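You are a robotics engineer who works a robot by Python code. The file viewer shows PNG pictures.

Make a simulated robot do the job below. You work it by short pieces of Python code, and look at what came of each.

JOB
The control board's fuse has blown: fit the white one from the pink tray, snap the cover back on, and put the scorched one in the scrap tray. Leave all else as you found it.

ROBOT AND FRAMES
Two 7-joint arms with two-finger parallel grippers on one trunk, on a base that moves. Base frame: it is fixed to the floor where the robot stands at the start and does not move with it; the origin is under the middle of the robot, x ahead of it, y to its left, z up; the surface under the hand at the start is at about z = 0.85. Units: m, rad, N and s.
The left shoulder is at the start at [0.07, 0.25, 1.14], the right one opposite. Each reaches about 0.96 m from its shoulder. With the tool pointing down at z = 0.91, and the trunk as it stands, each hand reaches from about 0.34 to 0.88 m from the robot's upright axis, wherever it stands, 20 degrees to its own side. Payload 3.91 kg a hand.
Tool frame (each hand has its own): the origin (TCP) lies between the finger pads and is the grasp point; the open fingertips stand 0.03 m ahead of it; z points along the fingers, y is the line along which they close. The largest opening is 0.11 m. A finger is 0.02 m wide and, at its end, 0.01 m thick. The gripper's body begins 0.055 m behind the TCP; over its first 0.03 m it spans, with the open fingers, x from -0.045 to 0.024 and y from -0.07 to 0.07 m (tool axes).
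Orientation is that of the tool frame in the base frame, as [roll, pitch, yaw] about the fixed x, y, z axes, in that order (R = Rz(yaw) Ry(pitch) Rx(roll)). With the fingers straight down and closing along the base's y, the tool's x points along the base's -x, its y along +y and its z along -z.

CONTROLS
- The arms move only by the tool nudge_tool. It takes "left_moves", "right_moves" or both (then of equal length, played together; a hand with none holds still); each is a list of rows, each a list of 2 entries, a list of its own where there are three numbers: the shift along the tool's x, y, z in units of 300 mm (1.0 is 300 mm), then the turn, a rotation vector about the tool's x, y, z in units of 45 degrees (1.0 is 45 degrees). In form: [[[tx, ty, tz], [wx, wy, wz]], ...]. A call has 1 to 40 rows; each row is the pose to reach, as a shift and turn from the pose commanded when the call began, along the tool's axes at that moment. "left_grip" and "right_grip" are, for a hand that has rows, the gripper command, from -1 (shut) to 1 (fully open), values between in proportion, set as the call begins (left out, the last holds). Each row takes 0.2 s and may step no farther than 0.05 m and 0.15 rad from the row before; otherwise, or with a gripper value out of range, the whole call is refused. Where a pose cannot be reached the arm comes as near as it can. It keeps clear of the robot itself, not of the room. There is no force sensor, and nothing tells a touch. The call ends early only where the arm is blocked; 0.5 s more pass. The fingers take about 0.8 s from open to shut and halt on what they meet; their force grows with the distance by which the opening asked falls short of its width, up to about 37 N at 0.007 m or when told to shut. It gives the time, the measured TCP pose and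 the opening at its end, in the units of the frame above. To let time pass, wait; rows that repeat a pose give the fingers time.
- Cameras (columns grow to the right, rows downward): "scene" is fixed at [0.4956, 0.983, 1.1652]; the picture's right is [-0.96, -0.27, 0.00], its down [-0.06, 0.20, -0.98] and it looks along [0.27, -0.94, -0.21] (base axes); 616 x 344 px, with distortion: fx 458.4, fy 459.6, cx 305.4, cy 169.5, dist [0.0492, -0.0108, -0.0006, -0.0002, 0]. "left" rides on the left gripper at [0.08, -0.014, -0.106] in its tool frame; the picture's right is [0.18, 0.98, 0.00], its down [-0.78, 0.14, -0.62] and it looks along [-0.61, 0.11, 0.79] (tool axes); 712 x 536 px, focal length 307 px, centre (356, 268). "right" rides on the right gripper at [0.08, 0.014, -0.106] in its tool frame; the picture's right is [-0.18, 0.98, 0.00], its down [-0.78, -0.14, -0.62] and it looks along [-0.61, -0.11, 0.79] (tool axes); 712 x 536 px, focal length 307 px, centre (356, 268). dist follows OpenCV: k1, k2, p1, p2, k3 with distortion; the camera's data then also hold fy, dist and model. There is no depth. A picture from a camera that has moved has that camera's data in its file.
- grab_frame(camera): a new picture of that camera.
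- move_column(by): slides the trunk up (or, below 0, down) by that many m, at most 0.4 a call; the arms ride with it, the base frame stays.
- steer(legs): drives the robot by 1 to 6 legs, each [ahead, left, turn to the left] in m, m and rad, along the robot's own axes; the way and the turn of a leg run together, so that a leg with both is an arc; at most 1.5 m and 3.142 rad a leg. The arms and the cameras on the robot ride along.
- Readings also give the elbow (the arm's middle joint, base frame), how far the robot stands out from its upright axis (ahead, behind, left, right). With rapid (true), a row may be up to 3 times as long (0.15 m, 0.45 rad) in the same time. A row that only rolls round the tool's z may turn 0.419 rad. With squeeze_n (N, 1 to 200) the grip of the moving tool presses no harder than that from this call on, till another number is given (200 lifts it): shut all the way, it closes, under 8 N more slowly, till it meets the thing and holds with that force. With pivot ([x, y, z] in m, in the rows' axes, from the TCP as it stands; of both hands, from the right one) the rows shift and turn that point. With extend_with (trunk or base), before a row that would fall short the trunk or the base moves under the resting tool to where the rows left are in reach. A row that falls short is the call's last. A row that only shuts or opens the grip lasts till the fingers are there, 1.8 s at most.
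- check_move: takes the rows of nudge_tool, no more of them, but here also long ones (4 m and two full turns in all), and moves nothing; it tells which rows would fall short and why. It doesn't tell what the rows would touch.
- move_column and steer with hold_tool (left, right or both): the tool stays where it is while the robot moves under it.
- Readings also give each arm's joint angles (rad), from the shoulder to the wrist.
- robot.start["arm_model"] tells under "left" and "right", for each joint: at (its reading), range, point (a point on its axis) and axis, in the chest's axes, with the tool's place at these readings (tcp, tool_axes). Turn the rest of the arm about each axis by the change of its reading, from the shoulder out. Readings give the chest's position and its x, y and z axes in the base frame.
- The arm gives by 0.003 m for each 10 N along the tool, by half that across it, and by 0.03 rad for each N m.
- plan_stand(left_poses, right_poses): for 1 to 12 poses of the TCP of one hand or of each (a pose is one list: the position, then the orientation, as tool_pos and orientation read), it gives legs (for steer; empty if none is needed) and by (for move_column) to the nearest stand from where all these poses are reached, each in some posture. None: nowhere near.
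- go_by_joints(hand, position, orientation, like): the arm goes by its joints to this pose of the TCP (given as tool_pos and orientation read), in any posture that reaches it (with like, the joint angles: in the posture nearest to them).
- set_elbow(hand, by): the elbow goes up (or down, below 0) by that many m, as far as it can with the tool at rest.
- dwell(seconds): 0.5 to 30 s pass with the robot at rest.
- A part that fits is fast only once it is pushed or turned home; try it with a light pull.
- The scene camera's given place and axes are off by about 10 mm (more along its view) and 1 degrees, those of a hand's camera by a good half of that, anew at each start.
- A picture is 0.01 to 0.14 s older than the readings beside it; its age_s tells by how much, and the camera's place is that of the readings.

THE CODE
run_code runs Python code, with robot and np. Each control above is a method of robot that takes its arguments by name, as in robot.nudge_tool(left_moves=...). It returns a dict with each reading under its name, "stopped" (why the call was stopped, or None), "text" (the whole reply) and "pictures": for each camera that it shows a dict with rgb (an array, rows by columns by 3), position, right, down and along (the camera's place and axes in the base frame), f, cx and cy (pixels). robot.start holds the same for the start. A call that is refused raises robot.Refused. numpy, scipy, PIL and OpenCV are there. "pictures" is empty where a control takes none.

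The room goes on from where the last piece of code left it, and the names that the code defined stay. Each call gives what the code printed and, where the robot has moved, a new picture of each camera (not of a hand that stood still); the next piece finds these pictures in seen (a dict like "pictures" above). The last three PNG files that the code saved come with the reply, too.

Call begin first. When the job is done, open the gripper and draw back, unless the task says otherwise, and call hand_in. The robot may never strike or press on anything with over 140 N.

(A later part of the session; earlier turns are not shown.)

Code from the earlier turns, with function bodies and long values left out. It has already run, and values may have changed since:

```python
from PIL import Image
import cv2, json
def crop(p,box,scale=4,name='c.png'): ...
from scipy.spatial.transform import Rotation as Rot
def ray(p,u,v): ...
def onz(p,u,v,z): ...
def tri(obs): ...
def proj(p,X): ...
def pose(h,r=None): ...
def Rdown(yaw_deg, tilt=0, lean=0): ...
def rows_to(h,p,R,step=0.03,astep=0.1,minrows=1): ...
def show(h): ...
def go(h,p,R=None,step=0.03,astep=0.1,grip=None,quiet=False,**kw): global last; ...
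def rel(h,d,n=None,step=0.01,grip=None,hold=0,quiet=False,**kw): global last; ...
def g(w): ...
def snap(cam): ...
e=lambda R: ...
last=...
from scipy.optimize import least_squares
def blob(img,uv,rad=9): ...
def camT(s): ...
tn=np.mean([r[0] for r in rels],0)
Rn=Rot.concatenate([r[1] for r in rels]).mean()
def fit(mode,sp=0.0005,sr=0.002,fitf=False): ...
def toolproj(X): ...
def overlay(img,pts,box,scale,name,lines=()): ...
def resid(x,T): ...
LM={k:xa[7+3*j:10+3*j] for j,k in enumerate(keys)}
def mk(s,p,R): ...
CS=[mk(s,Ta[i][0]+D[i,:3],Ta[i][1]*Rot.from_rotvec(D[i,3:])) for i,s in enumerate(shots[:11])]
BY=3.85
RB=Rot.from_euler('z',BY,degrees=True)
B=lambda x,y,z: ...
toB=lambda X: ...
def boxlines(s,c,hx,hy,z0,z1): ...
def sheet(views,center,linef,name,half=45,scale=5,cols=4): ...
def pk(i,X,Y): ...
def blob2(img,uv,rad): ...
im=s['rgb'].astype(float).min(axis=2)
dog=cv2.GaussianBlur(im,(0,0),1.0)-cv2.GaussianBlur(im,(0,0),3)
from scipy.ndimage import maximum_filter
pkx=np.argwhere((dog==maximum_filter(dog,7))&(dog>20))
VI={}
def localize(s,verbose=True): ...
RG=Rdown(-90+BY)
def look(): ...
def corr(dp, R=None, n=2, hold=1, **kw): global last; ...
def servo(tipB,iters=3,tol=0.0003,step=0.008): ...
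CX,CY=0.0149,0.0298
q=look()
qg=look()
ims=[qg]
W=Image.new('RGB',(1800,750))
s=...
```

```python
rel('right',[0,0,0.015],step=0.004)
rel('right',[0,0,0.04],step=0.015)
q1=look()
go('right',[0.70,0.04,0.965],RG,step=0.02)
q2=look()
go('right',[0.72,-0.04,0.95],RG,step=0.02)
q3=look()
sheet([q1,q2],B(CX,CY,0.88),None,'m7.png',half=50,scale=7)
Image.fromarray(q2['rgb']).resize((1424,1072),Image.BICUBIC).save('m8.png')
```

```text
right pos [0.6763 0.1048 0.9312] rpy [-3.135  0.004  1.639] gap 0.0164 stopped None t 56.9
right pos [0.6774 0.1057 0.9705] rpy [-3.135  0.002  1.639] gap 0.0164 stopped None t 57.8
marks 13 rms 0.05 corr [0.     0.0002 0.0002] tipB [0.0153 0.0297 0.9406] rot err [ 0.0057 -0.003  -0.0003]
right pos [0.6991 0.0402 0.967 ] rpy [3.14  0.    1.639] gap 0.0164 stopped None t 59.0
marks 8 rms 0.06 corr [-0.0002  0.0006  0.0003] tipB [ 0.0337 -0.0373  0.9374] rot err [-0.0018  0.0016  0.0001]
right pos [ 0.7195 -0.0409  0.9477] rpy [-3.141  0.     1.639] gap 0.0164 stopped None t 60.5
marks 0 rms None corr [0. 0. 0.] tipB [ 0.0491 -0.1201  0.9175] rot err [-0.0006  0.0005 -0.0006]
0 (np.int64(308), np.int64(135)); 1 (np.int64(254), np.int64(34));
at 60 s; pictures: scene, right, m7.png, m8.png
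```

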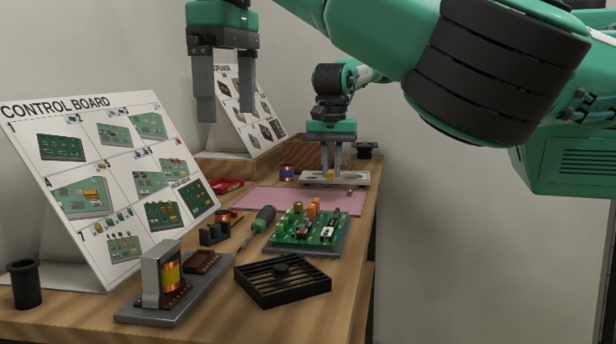

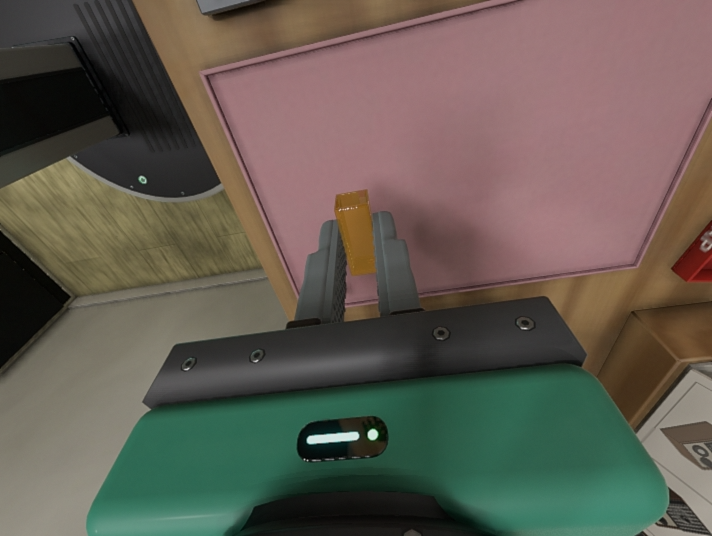

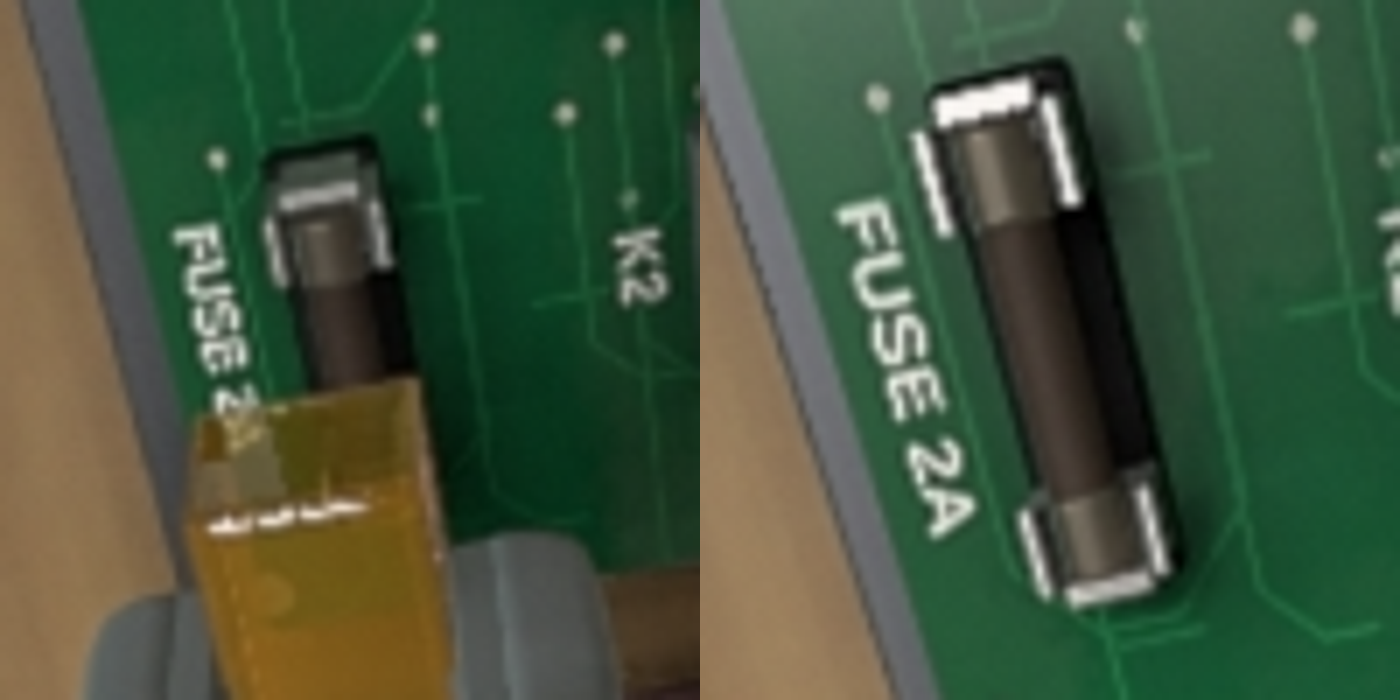

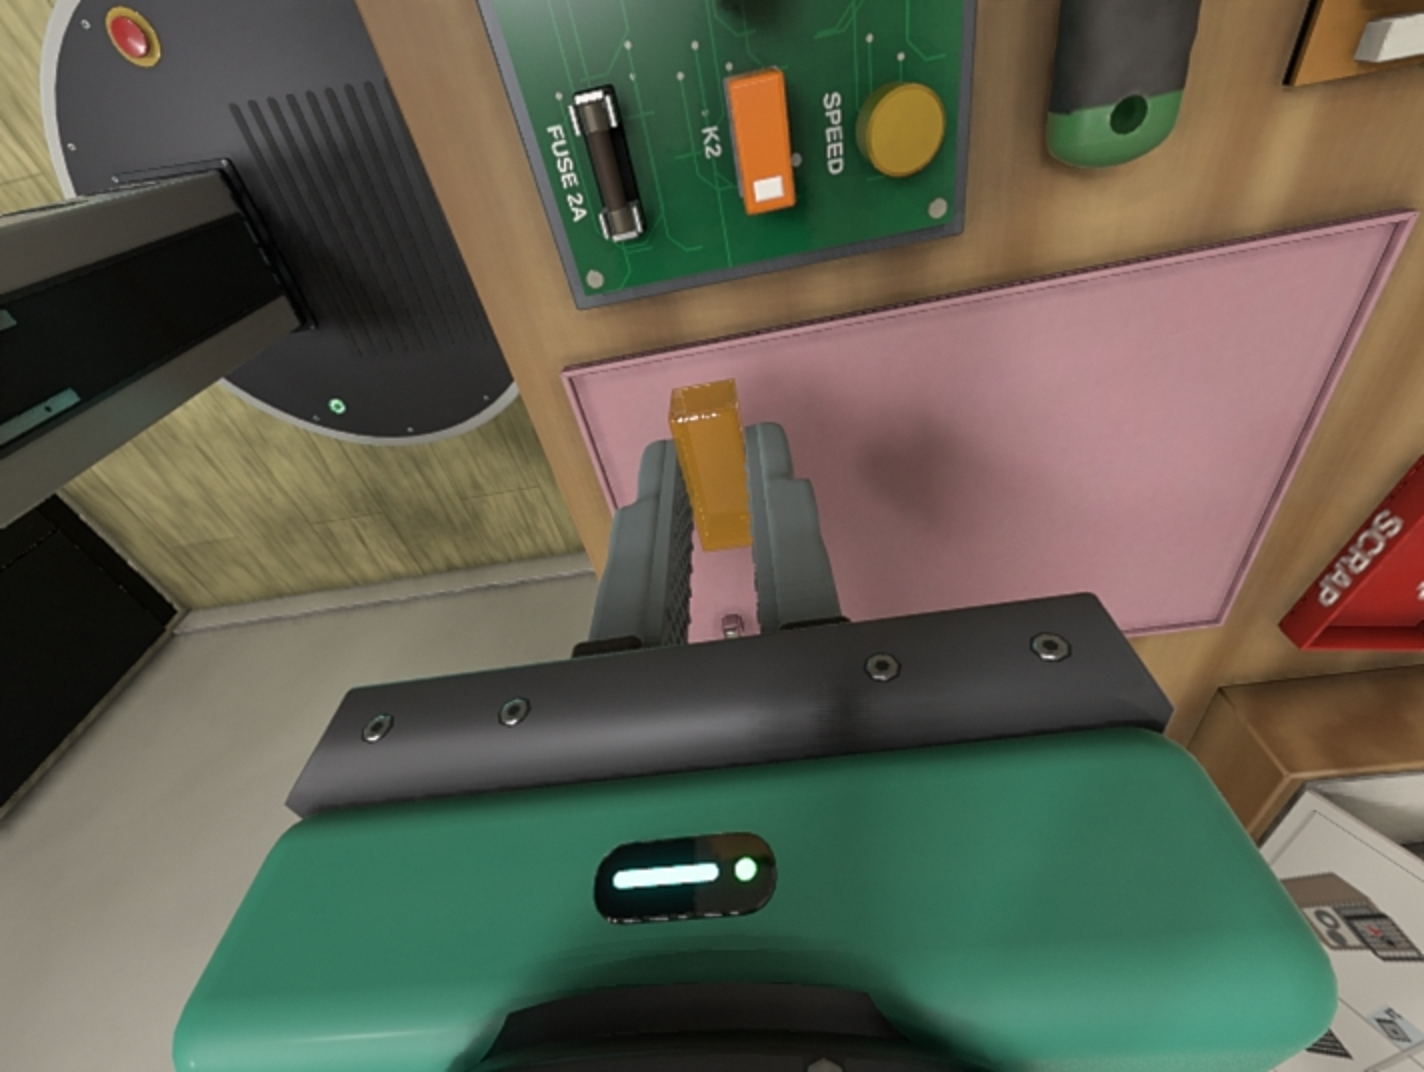

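```python
Xc,r=tri([(q2,562/2-.25,371/2-.25),(q3,200,71),(CS[1],657/2-.25,478/2-.25),(CS[4],499/2-.25,282/2-.25),(CS[3],572/2-.25,421/2-.25)]); print(Xc,r)
sheet([q2,q3,CS[1],CS[3],CS[4],CS[5],CS[7],CS[10]],Xc,None,'m9.png',half=20,scale=11)
```

```text
[0.6388 0.0379 0.8543] [0.0003, 0.0008, 0.0008, 0.0009, 0.0013]
0 (np.int64(261), np.int64(165)); 1 (np.int64(180), np.int64(50)); 2 (np.int64(308), np.int64(218)); 3 (np.int64(264), np.int64(191)); 4 (np.int64(228), np.int64(122)); 5 (np.int64(275), np.int64(62)); 6 (np.int64(254), np.int64(152)); 7 (np.int64(355), np.int64(228));
at 60 s; pictures: m9.png
```

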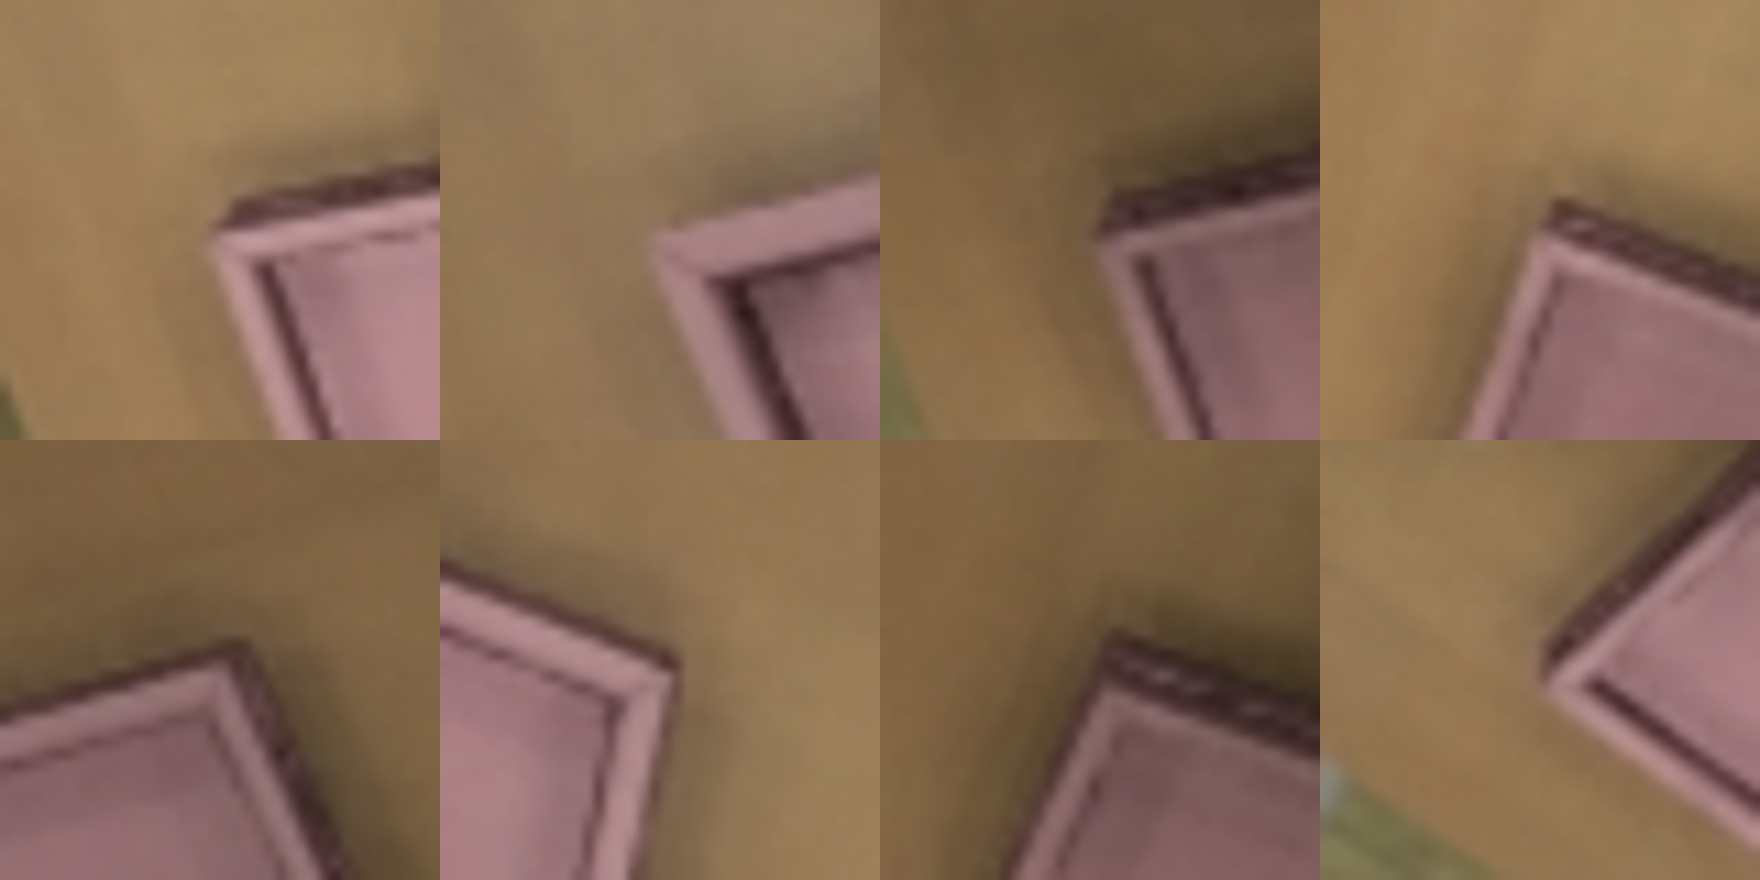

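```python
vs=[q2,q3,CS[1],CS[3],CS[4],CS[5],CS[7],CS[10]]
og=[(261,165),(180,50),(308,218),(264,191),(228,122),(275,62),(254,152),(355,228)]
def pk2(i,X,Y,S=440,sc=11,cols=4): return (vs[i],og[i][0]+(X-S*(i%cols))/sc-.5,og[i][1]+(Y-S*(i//cols))/sc-.5)
print('top',tri([pk2(0,210,234),pk2(2,1094,240),pk2(3,1541,226),pk2(4,233,659),pk2(5,674,677),pk2(6,1103,683),pk2(7,1543,683)]))
print('foot',tri([pk2(0,232,202),pk2(2,1110,196),pk2(3,1556,197),pk2(4,246,638),pk2(5,682,660),pk2(6,1114,628),pk2(7,1543,655)]))
print('inner floor',tri([pk2(1,750,288),pk2(5,610,712),pk2(4,212,718)]))
```

```text
top (array([0.6383, 0.0386, 0.857 ]), [0.0001, 0.0003, 0.0002, 0.0005, 0.0001, 0.0002, 0.0004])
foot (array([0.6386, 0.0381, 0.851 ]), [0.0001, 0.0005, 0.0001, 0.0003, 0.0002, 0.0003, 0.0009])
inner floor (array([0.642 , 0.0351, 0.8546]), [0.0006, 0.0004, 0.0002])
at 60 s; pictures: none, as the robot has not moved
```

```python
go('right',[0.73,-0.03,0.897],RG,step=0.012)
go('right',[0.73,-0.03,0.891],RG,step=0.003)
for k in range(3):
    rel('right',[0,0,-0.001],n=1,hold=1); s=snap('right'); print(camT(s)[0]-(camT(s)[1]*Rn.inv()).apply(tn))
overlay(s['rgb'],[],(280,150,440,310),5,'m10.png')
```

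```text
right pos [ 0.731  -0.0286  0.8968] rpy [3.141 0.    1.639] gap 0.0164 stopped None t 61.8
right pos [ 0.7287 -0.03    0.8911] rpy [-3.141  0.     1.628] gap 0.0164 stopped None t 62.6
right pos [ 0.7286 -0.0299  0.8911] rpy [-3.141  0.001  1.628] gap 0.0164 stopped None t 63.1
[ 0.7293 -0.031   0.8921]
right pos [ 0.7287 -0.0309  0.8897] rpy [3.141 0.001 1.629] gap 0.0164 stopped None t 63.8
[ 0.7304 -0.0297  0.8911]
right pos [ 0.7276 -0.0309  0.8888] rpy [3.141 0.001 1.629] gap 0.0164 stopped None t 64.3
[ 0.7285 -0.0305  0.8893]
at 64 s; pictures: scene, right, m10.png
```

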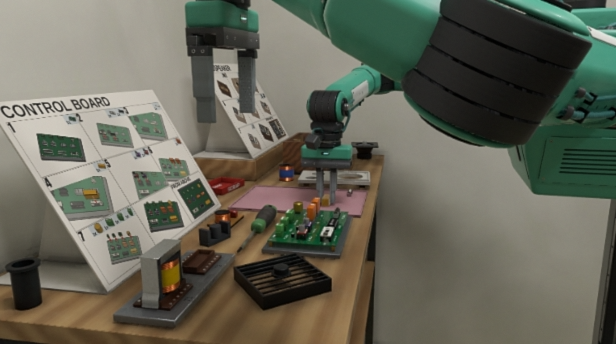

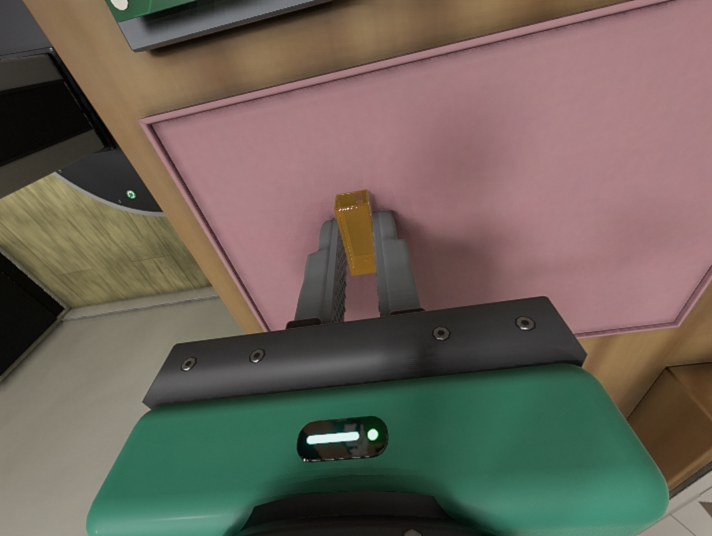

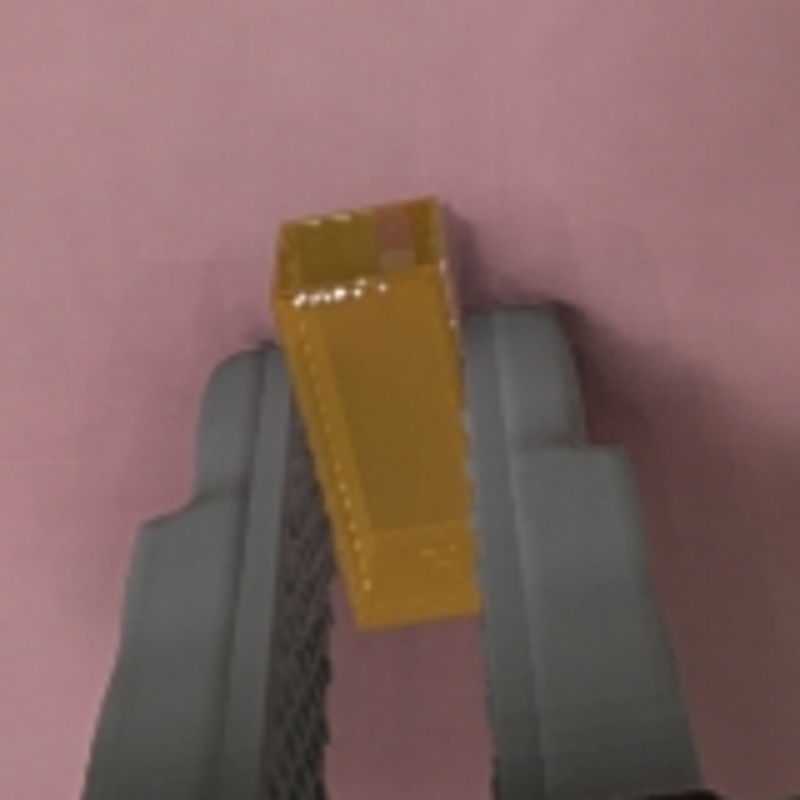

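```python
rel('right',[0,0,-0.001],n=1,hold=1); s0=snap('right'); cover_put=pose('right')
rel('right',[0,0,0],grip=g(0.030),hold=3); s1=snap('right')
W=Image.new('RGB',(1600,800))
W.paste(overlay(s0['rgb'],[],(280,150,440,310),5,None),(0,0));W.paste(overlay(s1['rgb'],[],(280,150,440,310),5,None),(800,0));W.save('m11.png')
rel('right',[0,0,0.045],step=0.01)
def plain():
    s=snap('right'); R=camT(s)[1]*Rn.inv(); return mk(s,camT(s)[0]-R.apply(tn),R)
FV=[plain()]
for p_,R__ in [([0.70,-0.11,0.93],RG),([0.70,-0.11,0.93],Rdown(-45)),([0.69,-0.10,0.93],Rdown(0))]:
    go('right',p_,R__,step=0.02,astep=0.09,grip=g(0.06)); FV.append(plain())
vs=FV
sheet(FV,[0.69,-0.12,0.857],None,'m12.png',half=45,scale=5)
```

```text
right pos [ 0.729  -0.0306  0.8881] rpy [3.141 0.001 1.629] gap 0.0164 stopped None t 64.8
right pos [ 0.7293 -0.0302  0.8884] rpy [3.141 0.001 1.629] gap 0.03 stopped None t 66.0
right pos [ 0.7292 -0.0299  0.9333] rpy [3.141 0.001 1.629] gap 0.03 stopped None t 67.5
right pos [ 0.7007 -0.1107  0.9321] rpy [-3.138  0.001  1.637] gap 0.0605 stopped None t 69.1
right pos [ 0.6999 -0.1104  0.9295] rpy [ 3.14  -0.001  2.362] gap 0.0605 stopped None t 71.1
right pos [ 0.6899 -0.0988  0.9295] rpy [3.141 0.    3.137] gap 0.0605 stopped None t 73.2
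0 (np.int64(280), np.int64(250)); 1 (np.int64(301), np.int64(165)); 2 (np.int64(292), np.int64(152)); 3 (np.int64(283), np.int64(157));
at 73 s; pictures: scene, right, m11.png, m12.png
```

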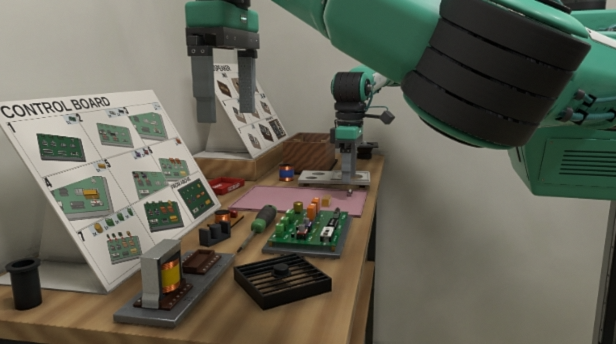

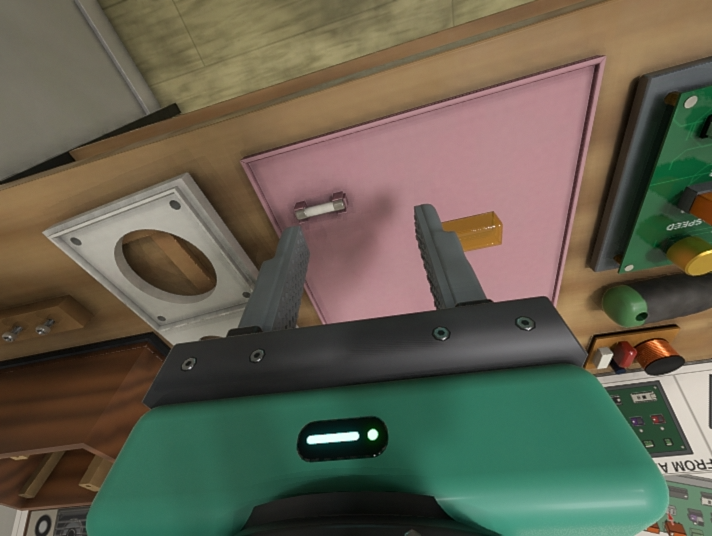

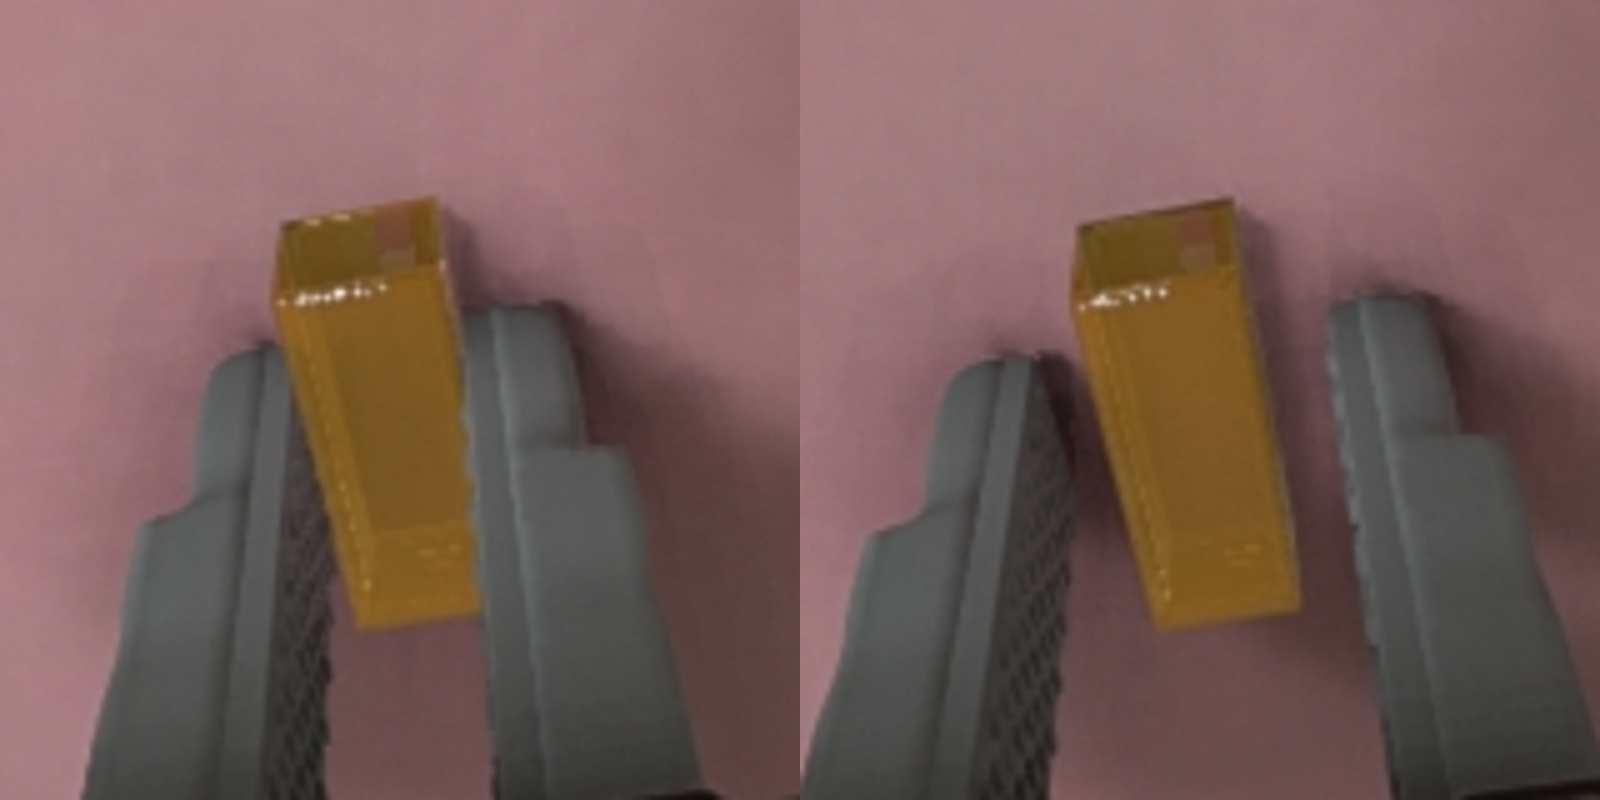

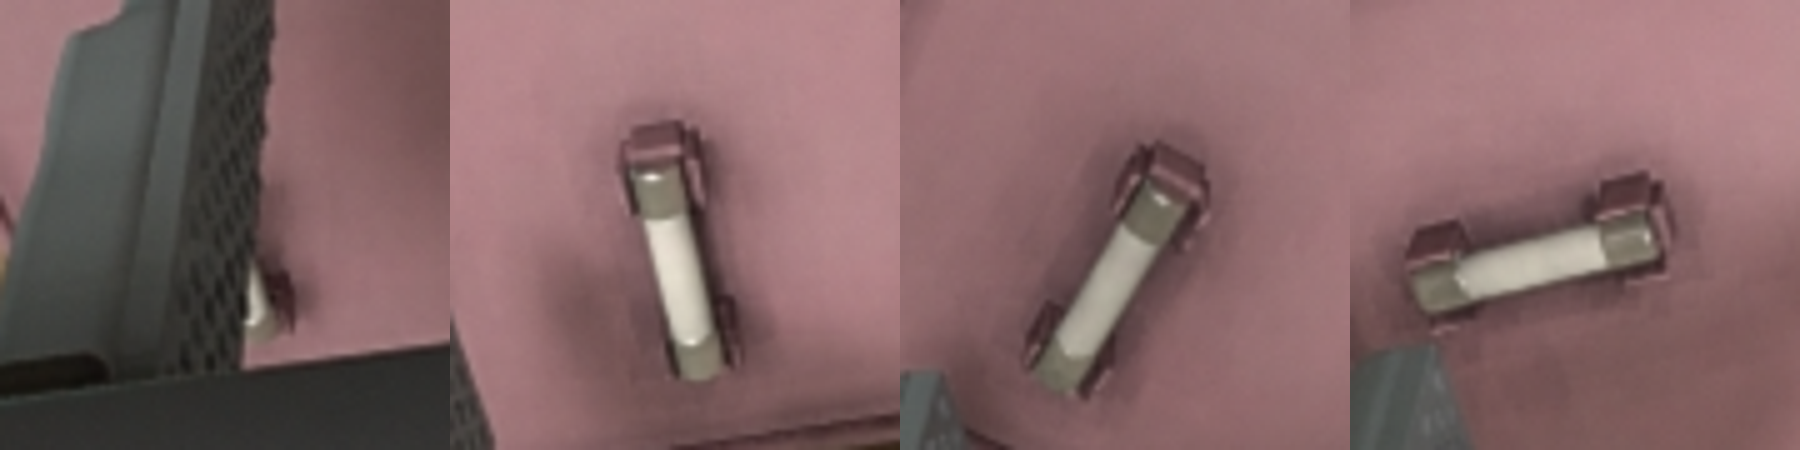

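```python
go('right',[0.68,-0.05,0.98],Rdown(0),step=0.025,grip=g(0.06))
HV=[]
for p_,R__ in [([0.665,0.105,0.965],Rdown(0)),([0.665,0.105,0.95],Rdown(0,tilt=-25)),([0.665,0.11,0.95],Rdown(-45,tilt=-15)),([0.67,0.10,0.955],RG),([0.672,0.085,0.96],Rdown(-90+BY,tilt=22)),([0.672,0.10,0.96],Rdown(-125))]:
    rows=rows_to('right',p_,R__,0.025,0.09)
    c=robot.check_move(right_moves=rows)['text']
    if 'every row' not in c: print(c); continue
    go('right',p_,R__,step=0.025,astep=0.09,quiet=True); HV.append(look())
sheet(HV,B(CX,CY,0.88),None,'m13.png',half=42,scale=7,cols=3)
```

```text
right pos [ 0.6785 -0.0503  0.9769] rpy [-3.141  0.001 -3.138] gap 0.0605 stopped None t 74.3
marks 14 rms 0.06 corr [-0.0002  0.0005 -0.0004] tipB [0.0035 0.0314 0.9363] rot err [ 0.0011 -0.0028 -1.5071]
marks 13 rms 0.13 corr [-0.0004  0.0009  0.0002] tipB [0.0178 0.0282 0.9241] rot err [-0.333  -0.3458 -1.4724]
marks 12 rms 0.11 corr [-0.0007  0.0006  0.0006] tipB [0.0088 0.0284 0.9209] rot err [-0.0941 -0.2495 -0.716 ]
marks 13 rms 0.08 corr [-0.0009 -0.0007  0.0002] tipB [0.0089 0.0241 0.9236] rot err [-0.0053 -0.0009  0.0021]
marks 13 rms 0.07 corr [ 0.0003 -0.0005 -0.0015] tipB [0.009  0.0208 0.9341] rot err [ 0.0016  0.3844 -0.004 ]
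marks 12 rms 0.06 corr [-0.0006  0.     -0.0005] tipB [0.0094 0.0258 0.9289] rot err [ 0.     -0.0029  0.6759]
0 (np.int64(318), np.int64(160)); 1 (np.int64(312), np.int64(125)); 2 (np.int64(323), np.int64(143)); 3 (np.int64(323), np.int64(144)); 4 (np.int64(327), np.int64(161)); 5 (np.int64(317), np.int64(140));
at 86 s; pictures: scene, right, m13.png
```

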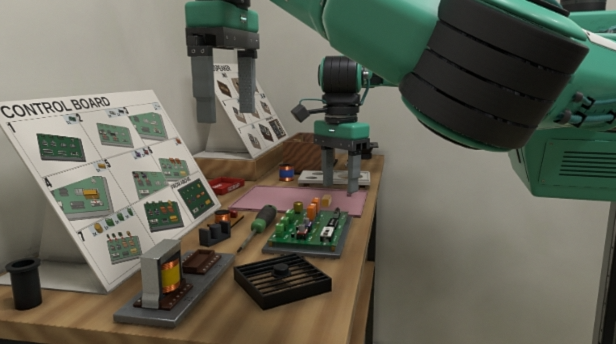

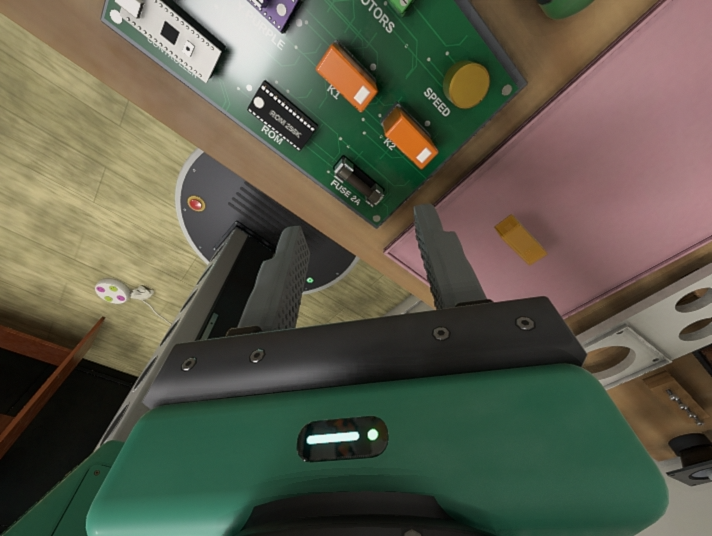

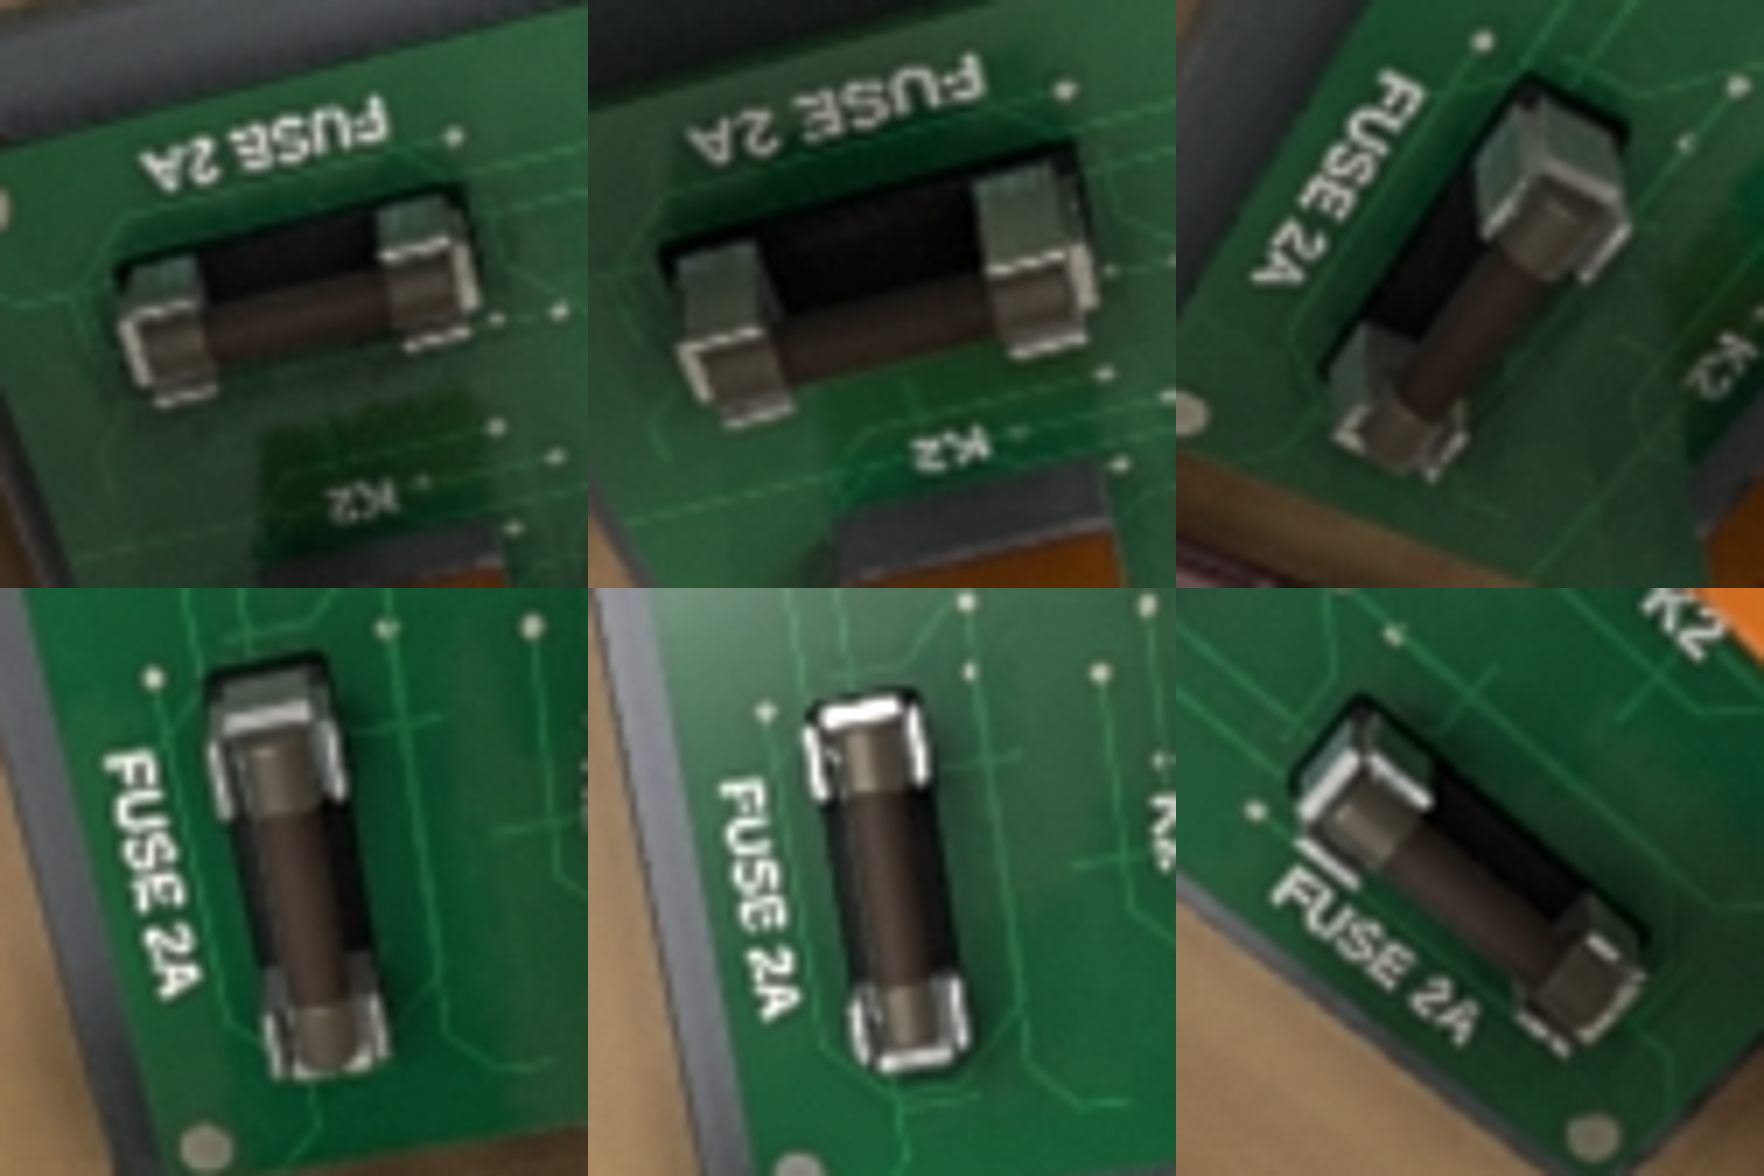

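```python
vs=HV; og=[(318,160),(312,125),(323,143),(323,144),(327,161),(317,140)]
k=lambda i,X,Y: pk2(i,X,Y,588,7,3)
pts={'x- lip +y clip inner end':[k(0,385,256),k(1,992,274),k(2,1486,238),k(3,226,818),k(4,822,800),k(5,1357,886)],
'x- lip +y clip outer end':[k(0,446,240),k(1,1068,254),k(2,1531,174),k(3,213,738),k(4,811,728),k(5,1300,838)],
'x+ lip +y clip inner end':[k(0,405,346),k(1,1012,356),k(2,1583,278),k(3,343,798),k(4,922,782),k(5,1430,804)],
'x+ lip +y clip outer end':[k(0,468,331),k(1,1087,338),k(2,1628,222),k(3,331,720),k(4,914,708),k(5,1368,756)],
'x- lip -y clip inner end':[k(0,193,304),k(1,765,326),k(3,272,1014),k(4,856,1000),k(5,1522,1016)],
'x+ lip -y clip inner end':[k(0,216,391),k(1,795,410),k(2,1464,434),k(3,373,1000),k(4,956,980),k(5,1590,936)],
'x+ lip -y clip outer end':[k(0,155,404),k(1,726,426),k(2,1430,478),k(3,383,1056),k(4,965,1046)],
'endstop +y top':[k(0,464,280),k(1,1084,272),k(2,1585,180),k(3,268,716),k(4,860,713),k(5,1326,780)],
'endstop -y top':[k(0,135,352),k(1,695,372),k(3,330,1072),k(4,914,1060),k(5,1612,1012)],
'base x- y+':[k(0,464,182),k(1,1075,140),k(2,1529,70),k(3,205,673)],
}
for n,v in pts.items():
    X,r=tri(v); print(n,toB(X)-[CX,CY,0],max(r))
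def cyl(s,c,r,ys,Rb=None):
    # outline of a cylinder along board y, centre c (base frame), rings at ys
    Rb=Rb or RB; L=[]
    for y in ys:
        q=[proj(s,c+Rb.apply([r*np.cos(a),y,r*np.sin(a)])) for a in np.linspace(0,2*np.pi,25)]
        L+=list(zip(q[:-1],q[1:]))
    ax=Rb.apply([0,1,0]); n=np.cross(ax,c-s['position']); n/=np.linalg.norm(n)
    for sg in(-1,1): L.append((proj(s,c+sg*r*n+ax*ys[0]),proj(s,c+sg*r*n+ax*ys[-1])))
    return L
sheet(HV,B(CX,CY,0.88),lambda s:cyl(s,B(CX,CY,0.8815),0.0032,[-0.016,-0.0095,0.0095,0.016]),'m14.png',half=42,scale=7,cols=3)
```

```text
x- lip +y clip inner end [-0.005   0.0099  0.8856] 0.0002
x- lip +y clip outer end [-0.0049  0.0166  0.885 ] 0.0004
x+ lip +y clip inner end [0.0052 0.0098 0.8852] 0.0003
x+ lip +y clip outer end [0.0052 0.0166 0.8852] 0.0002
x- lip -y clip inner end [-0.0048 -0.0099  0.8852] 0.0006
x+ lip -y clip inner end [ 0.0052 -0.0099  0.8855] 0.0003
x+ lip -y clip outer end [ 0.0052 -0.0164  0.8852] 0.0003
endstop +y top [0.0002 0.0173 0.8831] 0.0004
endstop -y top [-0.0001 -0.0175  0.8834] 0.0005
base x- y+ [-0.0053  0.0188  0.8734] 0.0001
0 (np.int64(318), np.int64(160)); 1 (np.int64(312), np.int64(125)); 2 (np.int64(323), np.int64(143)); 3 (np.int64(323), np.int64(144)); 4 (np.int64(327), np.int64(161)); 5 (np.int64(317), np.int64(140));
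at 86 s; pictures: m14.png
```

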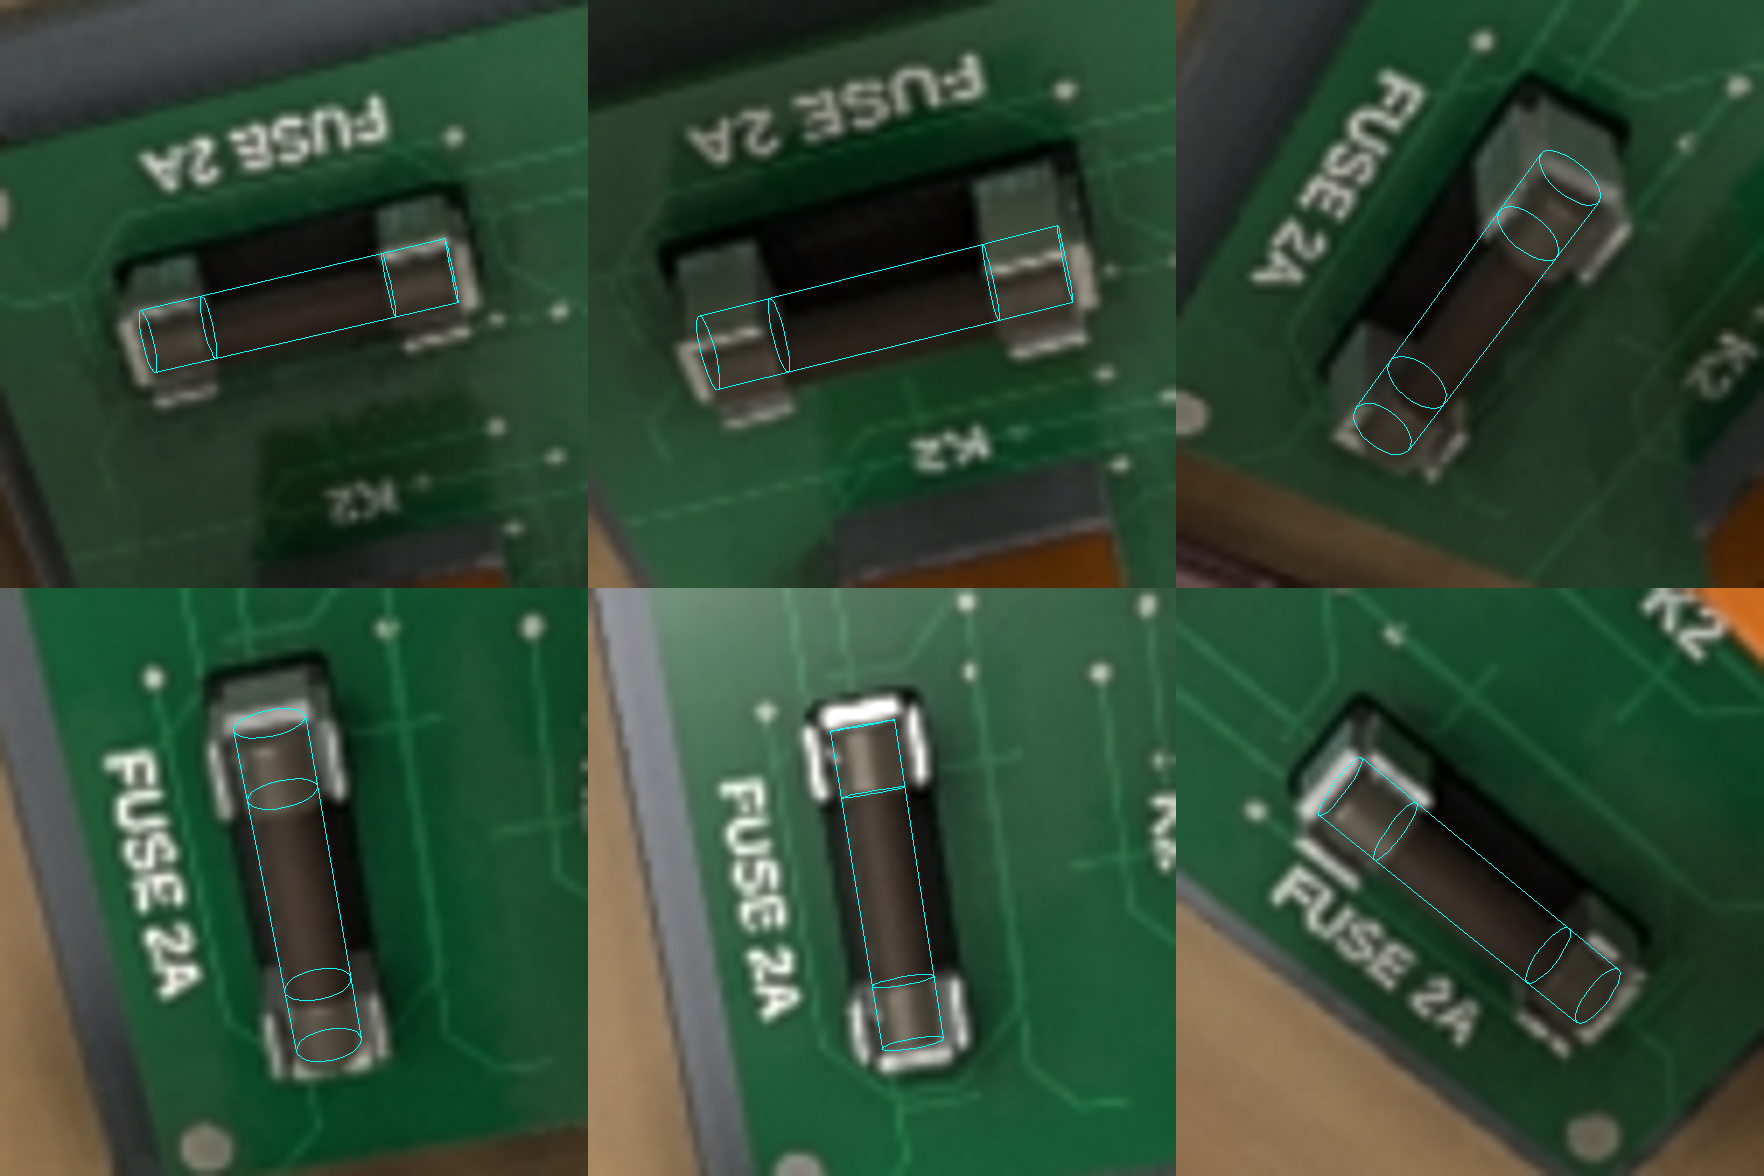

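```python
sheet(HV[:3],B(CX,CY,0.88),lambda s:cyl(s,B(CX,CY,0.8833),0.0032,[-0.016,-0.0095,0.0095,0.016]),'m15.png',half=42,scale=7,cols=3)
FZ=0.8833
TH=35
RT=Rdown(-90+BY,tilt=TH)
CORNER=np.array([-0.01,0,0.03])
print(RT.as_matrix())
# tool point that should lie on the fuse's centre: 5 mm above the low corner, 2.2 mm toward +y
GP=CORNER+RT.inv().apply(RB.apply([0,0.0022,0.005])); print('GP',GP)
def servo2(target,tp,R,iters=3,tol=0.0003,step=0.008,loc=None,rtol=0.005):
    for it in range(iters+1):
        q=(loc or (lambda:localize(snap('right'),False)))()
        w=(q['tR'].inv()*R).as_rotvec(); cur=q['tp']+q['tR'].apply(tp); e=target-cur
        print('  err(board axes) mm',RB.inv().apply(e)*1000,'rot',w)
        if it==iters or (np.abs(e).max()<tol and np.abs(w).max()<rtol): return q
        if np.abs(w).max()<rtol: w=np.zeros(3); dp=e
        else: dp=(target-R.apply(tp))-q['tp']
        corr(dp,w,n=max(1,int(np.ceil(np.linalg.norm(dp)/step))))
T=B(CX,CY,FZ+0.045)-RT.apply(GP)
print(robot.check_move(right_moves=rows_to('right',T,RT,0.02,0.09))['text'])
go('right',[0.676,0.09,0.97],RG,step=0.02,astep=0.09,grip=g(0.02))
go('right',T,RT,step=0.02,astep=0.08)
q=servo2(B(CX,CY,FZ+0.03),GP,RT,iters=2)
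print(last['text'])
```

```text
0 (np.int64(318), np.int64(160)); 1 (np.int64(312), np.int64(125)); 2 (np.int64(323), np.int64(143)); [[-0.055   0.9977 -0.0385]
 [ 0.8173  0.0671  0.5723]
 [ 0.5736  0.     -0.8192]]
GP [-0.0053 -0.      0.0272]
every row is in reach
right pos [0.6751 0.0873 0.9733] rpy [ 3.136 -0.004  1.636] gap 0.0204 stopped None t 87.9
right pos [0.6783 0.0945 0.9541] rpy [-3.141 -0.611  1.637] gap 0.0204 stopped None t 90.0
  err(board axes) mm [ -0.8542  -0.6857 -14.346 ] rot [ 0.0006  0.     -0.0017]
  err(board axes) mm [-0.1965 -0.1395 -0.0133] rot [ 0.0001  0.0014 -0.002 ]
clock: 90.8
left_tool_pos: [0.7511, 0.4309, 1.1298]
left_orientation: [-3.141, -0.001, 3.141]
left_finger_gap: 0.1101
left_joint angles: [1.658, 1.134, -1.194, 1.712, 1.681, -2.014, 0.611]
left_elbow: [0.4619, 0.6053, 1.1647]
right_tool_pos: [0.6777, 0.0945, 0.9381]
right_orientation: [-3.139, -0.609, 1.637]
right_finger_gap: 0.0204
right_joint angles: [1.367, 0.387, -1.463, 1.941, -1.672, 1.058, -0.117]
right_elbow: [0.6456, -0.3816, 1.0647]
right joints allow a turn about the tool's z of: [3.142, -2.793]
trunk travel left (down, up): [-0.577, 0.363]
robot x, y, heading: [0.2077, 0.0011, -0.002]
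stands out: [0.601, 0.29, 0.684, 0.447]
chest position: [0.212, 0.0009, 1.1393]
chest axes: [[1.0, -0.0008, -0.0038], [0.0008, 1.0, -0.0014], [0.0038, 0.0014, 1.0]]
at 91 s; pictures: scene, right, m15.png
```

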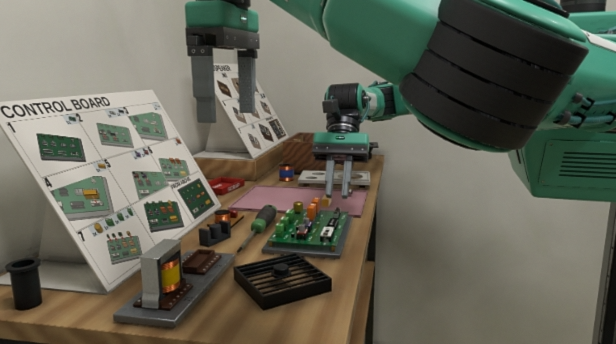

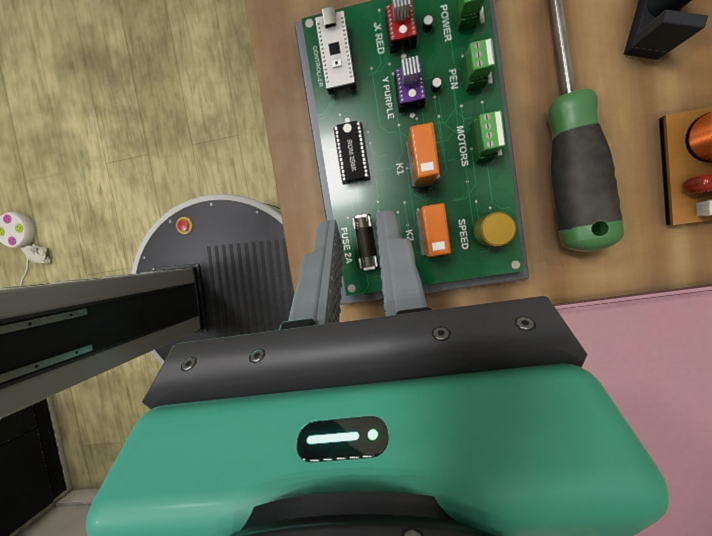

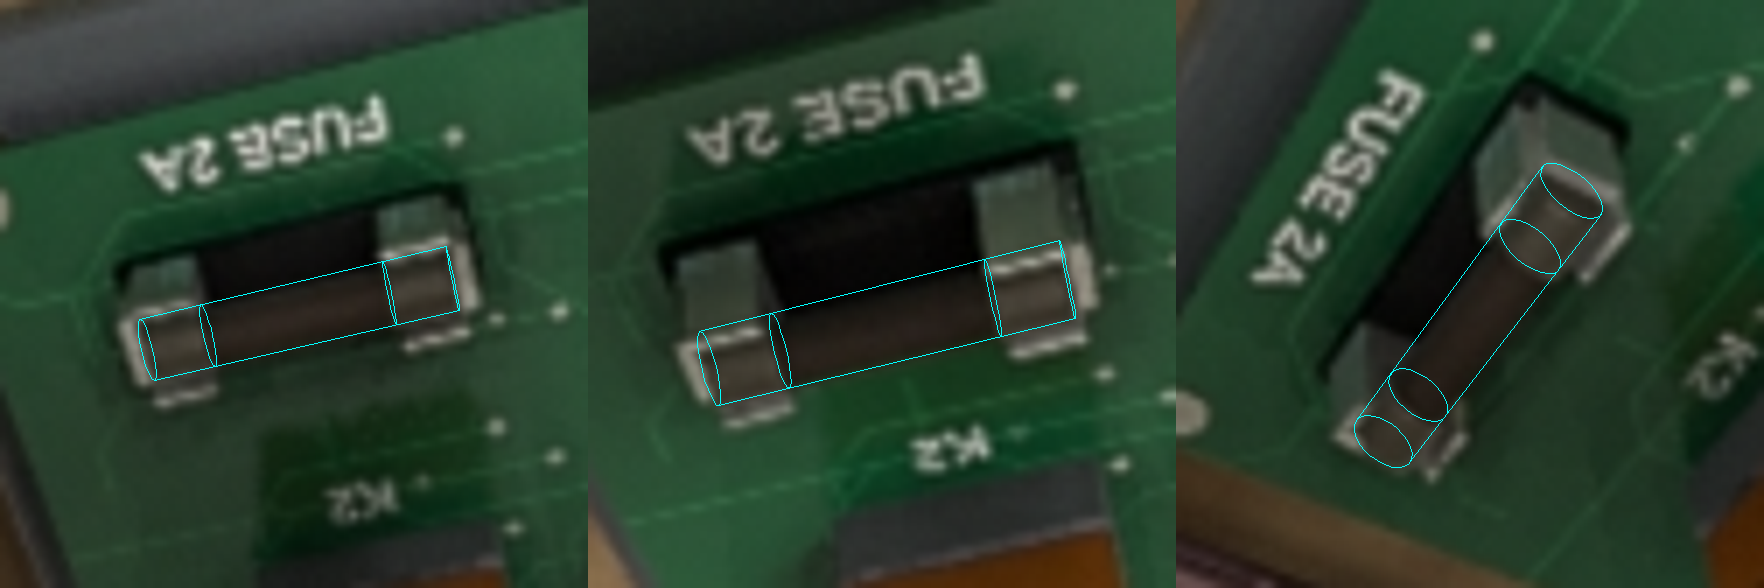

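```python
q=servo2(B(CX,CY,FZ+0.01),GP,RT,iters=1)
q=servo2(B(CX,CY,FZ),GP,RT,iters=4,step=0.004)
overlay(q['rgb'],[],(300,180,440,320),7,'m16.png',cyl(q,B(CX,CY,FZ),0.0032,[-0.016,-0.0095,0.0095,0.016]))
```

```text
err(board axes) mm [ -0.1984  -0.1363 -20.0078] rot [ 0.0001  0.0014 -0.002 ]
  err(board axes) mm [0.3591 0.836  0.3917] rot [-0.0008  0.0003 -0.0018]
  err(board axes) mm [ 0.3596  0.8395 -9.616 ] rot [-0.0007  0.0003 -0.0018]
  err(board axes) mm [-0.4772 -0.9424 -0.3544] rot [ 0.0002  0.0029 -0.0026]
  err(board axes) mm [-0.6623 -0.6075  0.6165] rot [ 0.0004  0.0028 -0.0017]
  err(board axes) mm [ 0.0916  0.0531 -0.4563] rot [ 0.      0.0018 -0.0018]
  err(board axes) mm [-0.2655 -0.2319  0.9254] rot [-0.0003  0.0018 -0.0021]
at 94 s; pictures: scene, right, m16.png
```

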